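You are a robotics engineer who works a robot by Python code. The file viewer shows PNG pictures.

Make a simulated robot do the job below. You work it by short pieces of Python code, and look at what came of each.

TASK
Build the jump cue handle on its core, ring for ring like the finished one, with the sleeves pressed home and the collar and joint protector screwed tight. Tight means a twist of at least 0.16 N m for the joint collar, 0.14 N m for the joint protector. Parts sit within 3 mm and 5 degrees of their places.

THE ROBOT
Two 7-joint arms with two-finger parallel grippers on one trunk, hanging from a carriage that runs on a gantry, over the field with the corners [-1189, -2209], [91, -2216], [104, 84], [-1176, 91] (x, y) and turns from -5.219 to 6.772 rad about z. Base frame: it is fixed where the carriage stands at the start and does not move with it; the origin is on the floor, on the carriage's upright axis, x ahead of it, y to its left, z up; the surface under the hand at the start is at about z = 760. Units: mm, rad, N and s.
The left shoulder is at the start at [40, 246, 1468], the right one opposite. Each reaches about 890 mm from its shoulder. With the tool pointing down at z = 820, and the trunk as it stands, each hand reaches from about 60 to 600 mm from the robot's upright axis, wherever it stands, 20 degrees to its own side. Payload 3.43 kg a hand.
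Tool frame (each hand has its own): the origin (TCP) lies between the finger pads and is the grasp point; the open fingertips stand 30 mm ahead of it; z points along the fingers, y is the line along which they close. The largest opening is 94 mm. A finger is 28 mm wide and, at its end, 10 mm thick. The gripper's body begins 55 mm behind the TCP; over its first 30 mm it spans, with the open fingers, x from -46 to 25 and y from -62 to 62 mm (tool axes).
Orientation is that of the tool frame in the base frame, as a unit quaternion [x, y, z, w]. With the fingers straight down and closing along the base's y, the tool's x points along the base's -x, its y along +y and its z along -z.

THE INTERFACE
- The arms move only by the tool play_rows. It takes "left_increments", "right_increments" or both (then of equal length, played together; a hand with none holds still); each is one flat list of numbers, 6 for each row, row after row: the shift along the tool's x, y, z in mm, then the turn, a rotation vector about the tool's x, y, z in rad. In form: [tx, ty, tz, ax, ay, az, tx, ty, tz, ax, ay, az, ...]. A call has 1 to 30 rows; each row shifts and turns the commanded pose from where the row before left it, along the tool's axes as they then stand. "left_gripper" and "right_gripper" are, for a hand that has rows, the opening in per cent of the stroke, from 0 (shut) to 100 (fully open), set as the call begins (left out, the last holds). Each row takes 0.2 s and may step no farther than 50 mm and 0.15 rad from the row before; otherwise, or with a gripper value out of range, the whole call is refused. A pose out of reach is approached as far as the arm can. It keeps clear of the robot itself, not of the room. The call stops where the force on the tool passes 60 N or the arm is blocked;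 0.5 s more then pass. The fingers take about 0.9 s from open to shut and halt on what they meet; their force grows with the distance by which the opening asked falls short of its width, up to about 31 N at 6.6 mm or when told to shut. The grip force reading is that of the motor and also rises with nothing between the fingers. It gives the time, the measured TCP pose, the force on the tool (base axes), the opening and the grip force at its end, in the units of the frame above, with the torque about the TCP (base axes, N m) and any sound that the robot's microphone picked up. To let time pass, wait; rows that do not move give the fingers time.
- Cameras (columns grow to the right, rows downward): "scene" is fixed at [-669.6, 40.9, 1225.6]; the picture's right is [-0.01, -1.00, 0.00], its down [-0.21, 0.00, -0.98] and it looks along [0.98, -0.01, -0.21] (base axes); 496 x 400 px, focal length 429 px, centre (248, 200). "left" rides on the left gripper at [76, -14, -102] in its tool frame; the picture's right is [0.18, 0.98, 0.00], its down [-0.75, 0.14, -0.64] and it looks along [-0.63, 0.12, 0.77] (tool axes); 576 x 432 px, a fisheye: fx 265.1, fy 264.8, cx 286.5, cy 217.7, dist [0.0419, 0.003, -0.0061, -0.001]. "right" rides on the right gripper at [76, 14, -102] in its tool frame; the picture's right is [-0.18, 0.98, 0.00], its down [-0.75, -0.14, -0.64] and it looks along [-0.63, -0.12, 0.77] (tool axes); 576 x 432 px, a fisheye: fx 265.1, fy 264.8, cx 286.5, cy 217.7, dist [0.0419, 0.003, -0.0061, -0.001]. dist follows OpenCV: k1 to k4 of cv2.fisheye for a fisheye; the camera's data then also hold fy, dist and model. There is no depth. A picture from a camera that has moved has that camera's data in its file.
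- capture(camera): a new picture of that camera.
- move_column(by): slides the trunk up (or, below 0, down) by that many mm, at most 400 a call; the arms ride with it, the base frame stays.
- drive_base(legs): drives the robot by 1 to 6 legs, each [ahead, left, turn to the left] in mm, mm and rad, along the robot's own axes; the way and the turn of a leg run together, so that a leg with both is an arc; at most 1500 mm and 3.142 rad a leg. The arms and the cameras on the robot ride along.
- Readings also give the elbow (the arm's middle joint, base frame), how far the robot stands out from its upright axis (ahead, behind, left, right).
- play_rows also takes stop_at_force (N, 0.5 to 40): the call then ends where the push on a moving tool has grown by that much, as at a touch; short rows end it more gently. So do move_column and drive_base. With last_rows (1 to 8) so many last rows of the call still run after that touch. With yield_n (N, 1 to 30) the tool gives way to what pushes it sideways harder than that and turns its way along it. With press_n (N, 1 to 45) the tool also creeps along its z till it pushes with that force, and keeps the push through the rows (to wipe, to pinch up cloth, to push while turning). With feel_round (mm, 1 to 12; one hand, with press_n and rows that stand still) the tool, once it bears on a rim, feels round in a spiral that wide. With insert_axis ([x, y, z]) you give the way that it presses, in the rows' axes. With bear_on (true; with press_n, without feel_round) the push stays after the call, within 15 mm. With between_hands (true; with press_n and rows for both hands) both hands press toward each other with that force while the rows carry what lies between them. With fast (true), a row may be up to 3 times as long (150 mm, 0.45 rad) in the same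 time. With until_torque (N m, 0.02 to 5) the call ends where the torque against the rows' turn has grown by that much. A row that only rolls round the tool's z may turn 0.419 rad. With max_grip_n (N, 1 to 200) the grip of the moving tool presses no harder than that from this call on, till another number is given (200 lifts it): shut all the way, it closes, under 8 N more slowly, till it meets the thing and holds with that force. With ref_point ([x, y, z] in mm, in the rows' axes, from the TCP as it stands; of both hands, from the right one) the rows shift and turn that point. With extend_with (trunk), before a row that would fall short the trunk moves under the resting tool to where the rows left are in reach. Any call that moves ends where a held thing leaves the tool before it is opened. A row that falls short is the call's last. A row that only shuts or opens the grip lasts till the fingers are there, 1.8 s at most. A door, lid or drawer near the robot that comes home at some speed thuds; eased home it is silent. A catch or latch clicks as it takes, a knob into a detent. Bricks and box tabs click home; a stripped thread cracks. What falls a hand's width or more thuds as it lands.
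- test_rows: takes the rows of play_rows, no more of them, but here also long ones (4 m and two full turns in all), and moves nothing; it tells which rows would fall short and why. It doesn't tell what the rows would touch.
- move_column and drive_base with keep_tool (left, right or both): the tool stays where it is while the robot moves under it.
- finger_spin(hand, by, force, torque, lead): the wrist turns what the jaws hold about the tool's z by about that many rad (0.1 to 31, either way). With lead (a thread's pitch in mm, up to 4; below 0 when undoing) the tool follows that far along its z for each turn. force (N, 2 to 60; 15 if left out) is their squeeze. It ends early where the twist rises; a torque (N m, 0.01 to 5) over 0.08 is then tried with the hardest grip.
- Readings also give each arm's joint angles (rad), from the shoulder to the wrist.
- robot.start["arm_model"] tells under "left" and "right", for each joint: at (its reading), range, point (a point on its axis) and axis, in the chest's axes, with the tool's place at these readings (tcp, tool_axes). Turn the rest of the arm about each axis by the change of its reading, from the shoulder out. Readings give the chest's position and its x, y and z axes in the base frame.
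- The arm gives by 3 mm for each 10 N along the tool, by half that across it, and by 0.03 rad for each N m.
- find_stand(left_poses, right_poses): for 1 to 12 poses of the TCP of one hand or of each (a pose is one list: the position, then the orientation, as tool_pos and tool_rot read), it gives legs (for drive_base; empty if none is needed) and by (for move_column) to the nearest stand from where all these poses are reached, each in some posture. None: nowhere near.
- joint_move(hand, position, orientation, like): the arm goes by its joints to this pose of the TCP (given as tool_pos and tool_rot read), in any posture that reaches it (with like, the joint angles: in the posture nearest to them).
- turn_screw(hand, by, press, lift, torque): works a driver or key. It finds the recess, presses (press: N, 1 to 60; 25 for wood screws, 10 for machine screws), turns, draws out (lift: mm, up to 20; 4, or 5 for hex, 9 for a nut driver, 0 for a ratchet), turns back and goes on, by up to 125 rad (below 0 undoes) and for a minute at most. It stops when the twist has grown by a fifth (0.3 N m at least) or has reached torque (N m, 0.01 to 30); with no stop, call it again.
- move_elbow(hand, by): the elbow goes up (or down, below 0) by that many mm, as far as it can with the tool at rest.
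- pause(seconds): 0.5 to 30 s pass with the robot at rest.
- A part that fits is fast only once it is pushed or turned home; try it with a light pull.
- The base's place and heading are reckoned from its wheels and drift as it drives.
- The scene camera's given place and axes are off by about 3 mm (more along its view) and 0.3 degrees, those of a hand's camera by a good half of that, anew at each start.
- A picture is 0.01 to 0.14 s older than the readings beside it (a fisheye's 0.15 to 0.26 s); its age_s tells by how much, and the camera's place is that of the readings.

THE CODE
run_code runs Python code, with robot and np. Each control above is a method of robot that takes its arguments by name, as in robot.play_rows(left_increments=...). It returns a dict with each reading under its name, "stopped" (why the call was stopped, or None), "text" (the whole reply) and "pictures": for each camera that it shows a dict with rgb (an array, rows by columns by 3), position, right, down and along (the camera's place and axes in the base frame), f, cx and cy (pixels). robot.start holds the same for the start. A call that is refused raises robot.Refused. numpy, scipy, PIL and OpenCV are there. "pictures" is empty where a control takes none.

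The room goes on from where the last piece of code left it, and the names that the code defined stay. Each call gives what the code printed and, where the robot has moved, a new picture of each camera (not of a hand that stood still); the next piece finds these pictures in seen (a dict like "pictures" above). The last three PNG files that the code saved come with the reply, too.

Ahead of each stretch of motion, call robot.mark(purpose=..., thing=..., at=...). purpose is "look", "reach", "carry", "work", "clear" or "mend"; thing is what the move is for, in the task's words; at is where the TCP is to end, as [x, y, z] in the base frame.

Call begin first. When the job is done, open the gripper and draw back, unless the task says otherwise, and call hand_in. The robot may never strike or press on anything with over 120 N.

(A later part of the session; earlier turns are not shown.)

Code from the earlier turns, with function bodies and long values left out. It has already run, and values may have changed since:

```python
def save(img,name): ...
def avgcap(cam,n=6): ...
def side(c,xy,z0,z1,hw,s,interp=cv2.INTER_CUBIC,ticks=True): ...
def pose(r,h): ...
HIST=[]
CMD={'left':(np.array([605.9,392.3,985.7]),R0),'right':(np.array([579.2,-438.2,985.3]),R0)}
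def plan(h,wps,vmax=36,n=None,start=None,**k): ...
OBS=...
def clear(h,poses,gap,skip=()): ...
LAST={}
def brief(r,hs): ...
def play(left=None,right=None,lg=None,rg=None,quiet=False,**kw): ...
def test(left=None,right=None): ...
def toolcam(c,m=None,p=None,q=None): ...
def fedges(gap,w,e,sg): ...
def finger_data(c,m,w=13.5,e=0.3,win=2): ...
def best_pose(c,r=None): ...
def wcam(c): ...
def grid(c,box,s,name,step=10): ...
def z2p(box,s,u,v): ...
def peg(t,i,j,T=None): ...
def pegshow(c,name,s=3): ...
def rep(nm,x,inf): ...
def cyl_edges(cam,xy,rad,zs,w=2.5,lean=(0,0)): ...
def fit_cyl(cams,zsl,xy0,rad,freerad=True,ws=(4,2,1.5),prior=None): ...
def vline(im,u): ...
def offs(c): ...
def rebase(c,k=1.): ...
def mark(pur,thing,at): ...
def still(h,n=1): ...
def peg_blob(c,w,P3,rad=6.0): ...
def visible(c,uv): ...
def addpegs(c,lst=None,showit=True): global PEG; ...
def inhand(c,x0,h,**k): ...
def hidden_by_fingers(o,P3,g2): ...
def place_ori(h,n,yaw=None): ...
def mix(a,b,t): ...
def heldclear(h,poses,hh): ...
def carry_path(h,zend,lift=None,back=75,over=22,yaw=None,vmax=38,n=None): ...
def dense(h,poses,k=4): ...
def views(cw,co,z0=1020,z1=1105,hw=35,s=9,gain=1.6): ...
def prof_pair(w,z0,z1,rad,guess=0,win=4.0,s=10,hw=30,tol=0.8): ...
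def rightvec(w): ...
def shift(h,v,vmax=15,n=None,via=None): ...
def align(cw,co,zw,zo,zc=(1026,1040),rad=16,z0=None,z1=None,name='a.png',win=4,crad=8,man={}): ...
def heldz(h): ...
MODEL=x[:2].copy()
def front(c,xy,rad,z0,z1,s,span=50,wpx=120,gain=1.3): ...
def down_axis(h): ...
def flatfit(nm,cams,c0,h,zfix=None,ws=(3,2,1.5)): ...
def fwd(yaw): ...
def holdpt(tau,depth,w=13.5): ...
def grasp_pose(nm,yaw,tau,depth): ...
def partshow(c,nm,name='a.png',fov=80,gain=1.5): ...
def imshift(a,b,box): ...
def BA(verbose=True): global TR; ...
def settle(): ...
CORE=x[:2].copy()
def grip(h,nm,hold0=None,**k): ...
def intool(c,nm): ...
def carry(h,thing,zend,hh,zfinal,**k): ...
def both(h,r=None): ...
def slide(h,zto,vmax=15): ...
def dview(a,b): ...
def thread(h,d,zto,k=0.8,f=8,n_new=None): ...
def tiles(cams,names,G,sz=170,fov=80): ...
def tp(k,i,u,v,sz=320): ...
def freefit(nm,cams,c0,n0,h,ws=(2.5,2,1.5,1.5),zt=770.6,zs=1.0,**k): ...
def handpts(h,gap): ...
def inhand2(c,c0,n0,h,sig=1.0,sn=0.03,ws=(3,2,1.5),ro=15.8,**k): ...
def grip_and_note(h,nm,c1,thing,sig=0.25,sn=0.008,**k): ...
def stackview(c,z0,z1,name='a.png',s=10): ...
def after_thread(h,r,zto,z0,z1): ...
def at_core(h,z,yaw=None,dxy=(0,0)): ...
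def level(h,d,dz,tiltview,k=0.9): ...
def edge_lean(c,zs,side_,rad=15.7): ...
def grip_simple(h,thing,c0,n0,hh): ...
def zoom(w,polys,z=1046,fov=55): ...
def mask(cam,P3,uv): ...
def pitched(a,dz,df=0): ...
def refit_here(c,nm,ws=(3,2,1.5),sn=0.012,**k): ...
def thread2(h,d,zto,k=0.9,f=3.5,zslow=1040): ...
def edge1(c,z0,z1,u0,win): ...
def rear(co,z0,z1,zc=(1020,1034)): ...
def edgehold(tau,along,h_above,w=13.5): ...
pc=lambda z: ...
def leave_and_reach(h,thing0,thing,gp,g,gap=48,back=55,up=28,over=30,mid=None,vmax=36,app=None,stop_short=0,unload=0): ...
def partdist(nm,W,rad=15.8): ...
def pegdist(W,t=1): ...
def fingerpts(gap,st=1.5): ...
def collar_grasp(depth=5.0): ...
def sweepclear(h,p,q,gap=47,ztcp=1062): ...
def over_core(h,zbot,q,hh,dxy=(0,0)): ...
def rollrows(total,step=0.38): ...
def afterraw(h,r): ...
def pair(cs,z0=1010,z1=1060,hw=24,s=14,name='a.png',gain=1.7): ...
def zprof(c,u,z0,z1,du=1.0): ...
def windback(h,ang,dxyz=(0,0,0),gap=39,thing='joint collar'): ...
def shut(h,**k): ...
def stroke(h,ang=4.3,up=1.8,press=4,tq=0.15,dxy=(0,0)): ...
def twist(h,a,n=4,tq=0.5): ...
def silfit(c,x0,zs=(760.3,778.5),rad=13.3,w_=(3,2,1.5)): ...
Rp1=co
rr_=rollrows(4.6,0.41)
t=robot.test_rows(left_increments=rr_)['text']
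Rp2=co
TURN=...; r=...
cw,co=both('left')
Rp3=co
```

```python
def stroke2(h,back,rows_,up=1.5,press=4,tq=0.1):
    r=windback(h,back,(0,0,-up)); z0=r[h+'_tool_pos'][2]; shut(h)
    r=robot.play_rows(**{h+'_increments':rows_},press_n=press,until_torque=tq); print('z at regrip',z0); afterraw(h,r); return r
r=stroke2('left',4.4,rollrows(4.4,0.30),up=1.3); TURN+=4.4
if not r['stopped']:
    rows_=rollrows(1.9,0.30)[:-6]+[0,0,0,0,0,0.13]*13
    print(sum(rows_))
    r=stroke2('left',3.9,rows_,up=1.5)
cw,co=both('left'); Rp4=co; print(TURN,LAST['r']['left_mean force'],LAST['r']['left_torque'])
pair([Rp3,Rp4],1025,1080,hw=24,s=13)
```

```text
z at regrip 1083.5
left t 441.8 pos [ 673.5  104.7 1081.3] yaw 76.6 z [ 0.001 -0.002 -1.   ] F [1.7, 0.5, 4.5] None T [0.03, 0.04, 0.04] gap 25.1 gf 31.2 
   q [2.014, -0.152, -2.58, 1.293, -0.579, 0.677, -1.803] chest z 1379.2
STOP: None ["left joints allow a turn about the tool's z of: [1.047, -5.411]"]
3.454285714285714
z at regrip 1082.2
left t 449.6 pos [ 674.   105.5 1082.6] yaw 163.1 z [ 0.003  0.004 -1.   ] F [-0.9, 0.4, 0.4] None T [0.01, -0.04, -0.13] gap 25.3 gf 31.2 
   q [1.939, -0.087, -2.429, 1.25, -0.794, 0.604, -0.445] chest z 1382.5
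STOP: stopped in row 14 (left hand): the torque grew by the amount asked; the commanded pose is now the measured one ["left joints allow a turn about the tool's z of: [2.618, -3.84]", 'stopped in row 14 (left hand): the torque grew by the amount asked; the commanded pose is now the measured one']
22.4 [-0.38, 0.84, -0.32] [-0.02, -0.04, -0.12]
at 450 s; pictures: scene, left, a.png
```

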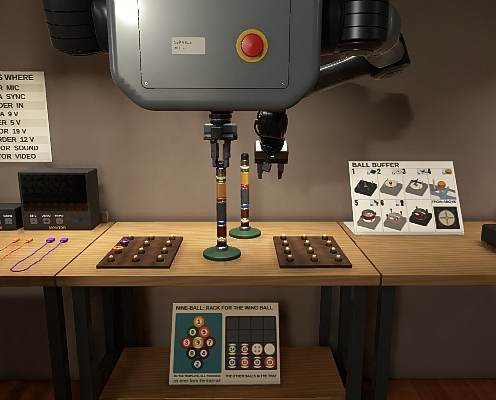

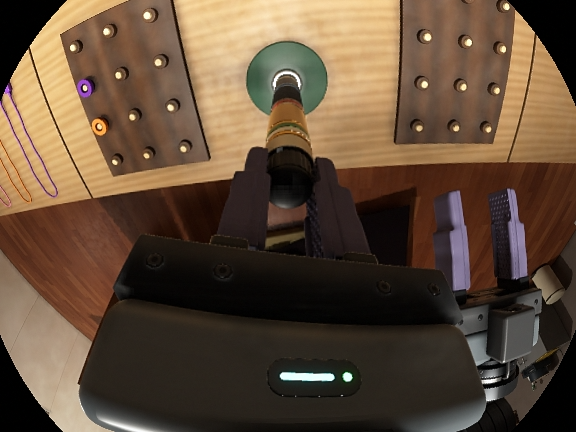

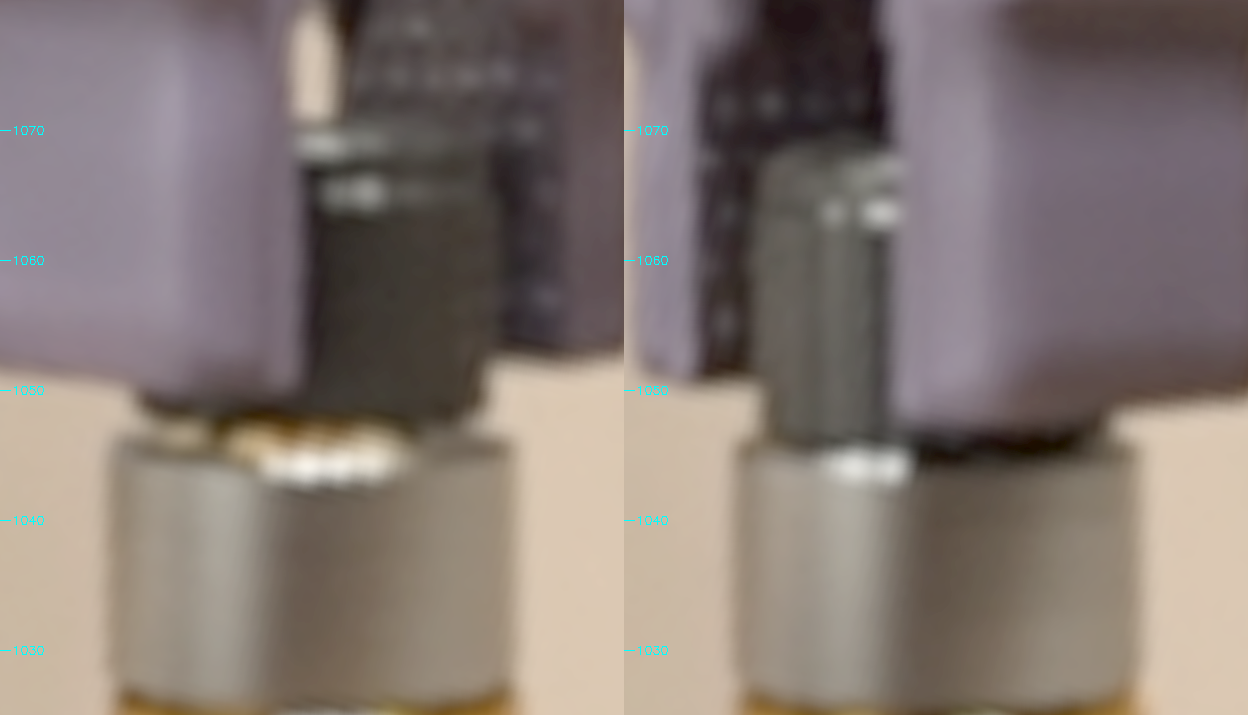

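```python
mark('work','joint protector',[674,105,1082])
r=twist('left',0.20,n=6,tq=0.42); T=[r['left_torque'][2]]
for k in range(3):
    r=settle(); T.append(r['left_torque'][2])
print(T,np.mean(T))
```

```text
left t 453.0 pos [ 674.   104.6 1081. ] yaw 152.6 z [ 0.002 -0.    -1.   ] F [0.0, 0.6, -0.1] [-0.26, 0.5, 0.5] T [-0.05, 0.02, 0.25] gap 25.3 gf 31.1 
   q [1.888, -0.051, -2.327, 1.216, -0.922, 0.548, -0.723] chest z 1382.8
STOP: None ["left joints allow a turn about the tool's z of: [2.443, -4.014]"]
[0.25, 0.17, 0.12, 0.11] 0.1625
at 455 s; pictures: scene, left
```

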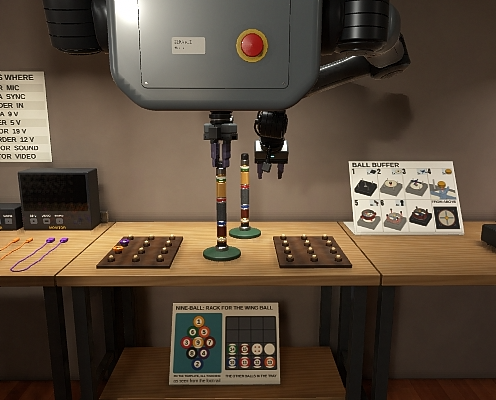

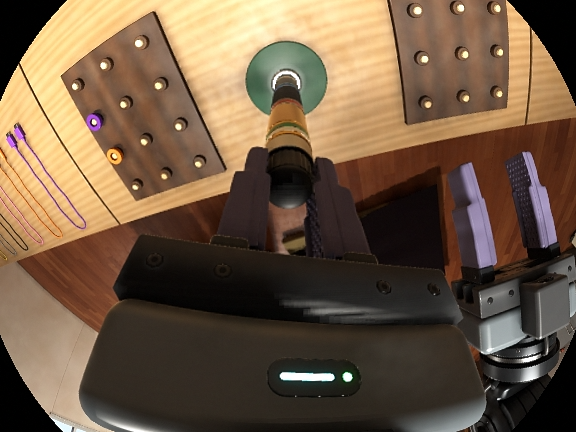

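```python
print(r['left_tool_rot'],r['left_joint angles'])
r=robot.play_rows(left_increments=[0,0,0,0,0,0.015]*3,until_torque=0.25); afterraw('left',r); T=[r['left_torque'][2]]
for k in range(3):
    r=settle(); T.append(r['left_torque'][2]); print(r['left_tool_rot'],r['left_joint angles'])
print(T,np.mean(T))
```

```text
[0.971, -0.238, 0.001, 0.0] [1.888, -0.051, -2.327, 1.216, -0.922, 0.548, -0.723]
left t 455.7 pos [ 674.2  104.3 1081. ] yaw 149.7 z [ 0.  0. -1.] F [0.7, 2.5, -0.4] None T [-0.12, 0.06, 0.21] gap 25.3 gf 31.4 
   q [1.854, -0.035, -2.264, 1.19, -0.998, 0.511, -0.822] chest z 1383.9
STOP: None ["left joints allow a turn about the tool's z of: [2.443, -4.014]"]
[0.965, -0.261, 0.0, 0.0] [1.854, -0.035, -2.264, 1.19, -0.998, 0.511, -0.824]
[0.965, -0.261, 0.0, 0.0] [1.854, -0.035, -2.264, 1.189, -0.997, 0.513, -0.824]
[0.965, -0.261, 0.0, 0.0] [1.854, -0.035, -2.264, 1.19, -0.997, 0.513, -0.824]
[0.21, 0.2, 0.21, 0.16] 0.195
at 457 s; pictures: scene
```

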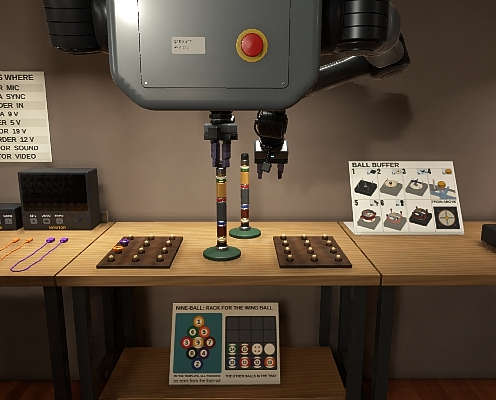

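```python
OBS['stack']=(CORE[0],CORE[1],16,760,1070)
CMD['left']=pose(LAST['r'],'left'); p,q=CMD['left']
pe=np.array([625,260,1140.])
pl=plan('left',[(p+[0,0,48],q,18),(pe,q)],vmax=30); print(len(pl),clear('left',dense('left',pl),50)); t=test(left=pl); print(t); assert t.startswith('every')
mark('clear','joint protector',pe); play(left=still('left'),lg=50,quiet=True); play(left=pl,quiet=True); r=settle(); brief(r,['left','right'])
cw,co=both('left',r); Rfin=co
S_=avgcap('scene',4)
a_=side(wcam(co),CORE,870,1085,28,4); a_=(255*(a_/255.)**(1/1.4)).astype(np.uint8)
b_=side(wcam(HIST[147]),MODEL[:2],870,1085,28,4); b_=(255*(b_/255.)**(1/1.2)).astype(np.uint8)
save(np.hstack([a_,b_]),'a.png')
save(np.hstack([side(S_,CORE,750,1085,70,2.6),side(S_,MODEL[:2],750,1085,70,2.6)]),'b.png')
```

```text
10 {'fing-core': 17.0, 'fing-stack': 9.0}
every row is in reach
left t 461.0 pos [ 624.5  259.9 1139.6] off [-0.5 -0.1 -0.4] roff [ 0.002 -0.001 -0.01 ] F [-0.5, -1.0, -0.6] T [0.0, 0.04, -0.02] gap 50.6 gf 0.1 
   q [2.068, 0.449, -2.231, 1.676, -1.1, 0.398, -0.935] chest z 1374.9
right t 461.0 pos [ 611.6  -45.9 1051.1] off [-0.4  1.1 -0.9] roff [-0.001 -0.001 -0.009] F [-0.8, 0.2, -0.2] T [-0.07, -0.01, 0.01] gap 48.1 gf 0.1 
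   q [1.534, 0.557, -1.89, 2.018, -1.159, -0.916, 2.972] chest z 1374.9
at 461 s; pictures: scene, left, a.png, b.png
```

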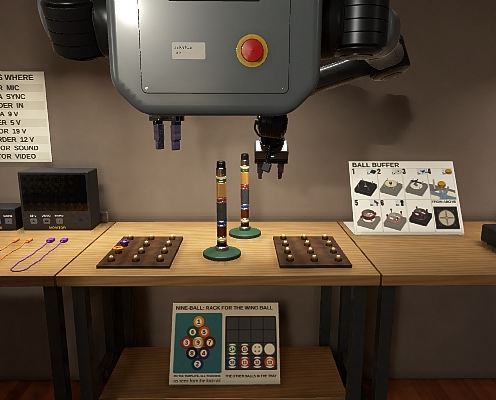

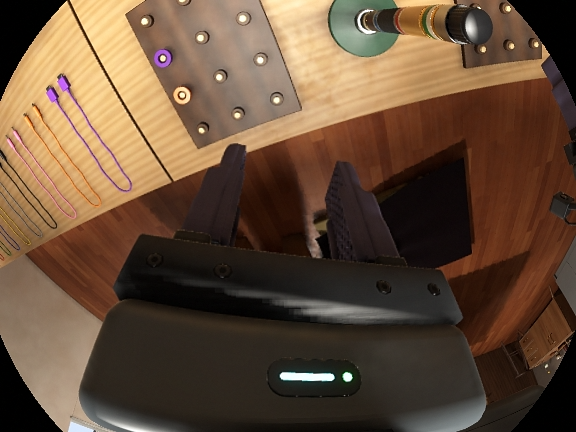

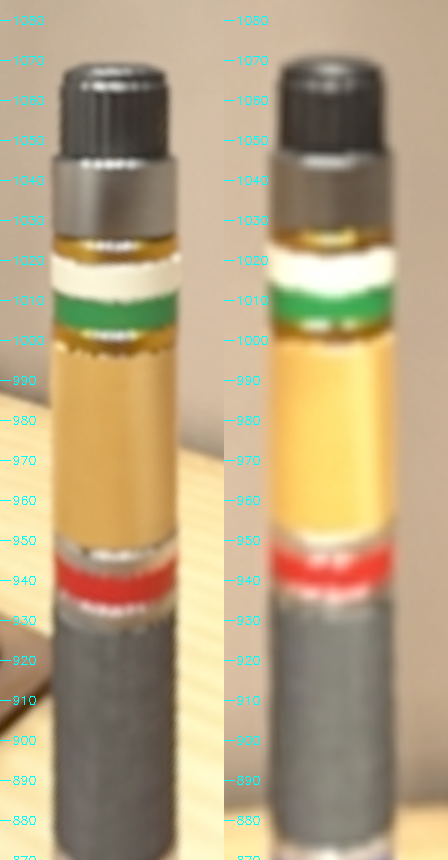

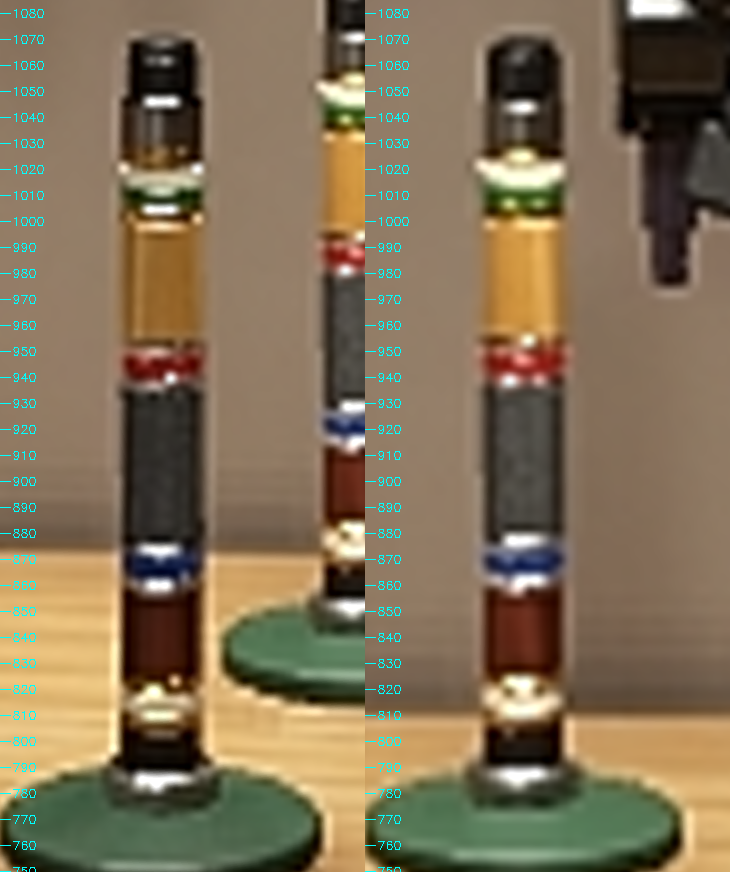

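Request:
hand_in()

```text
Handed in.
```

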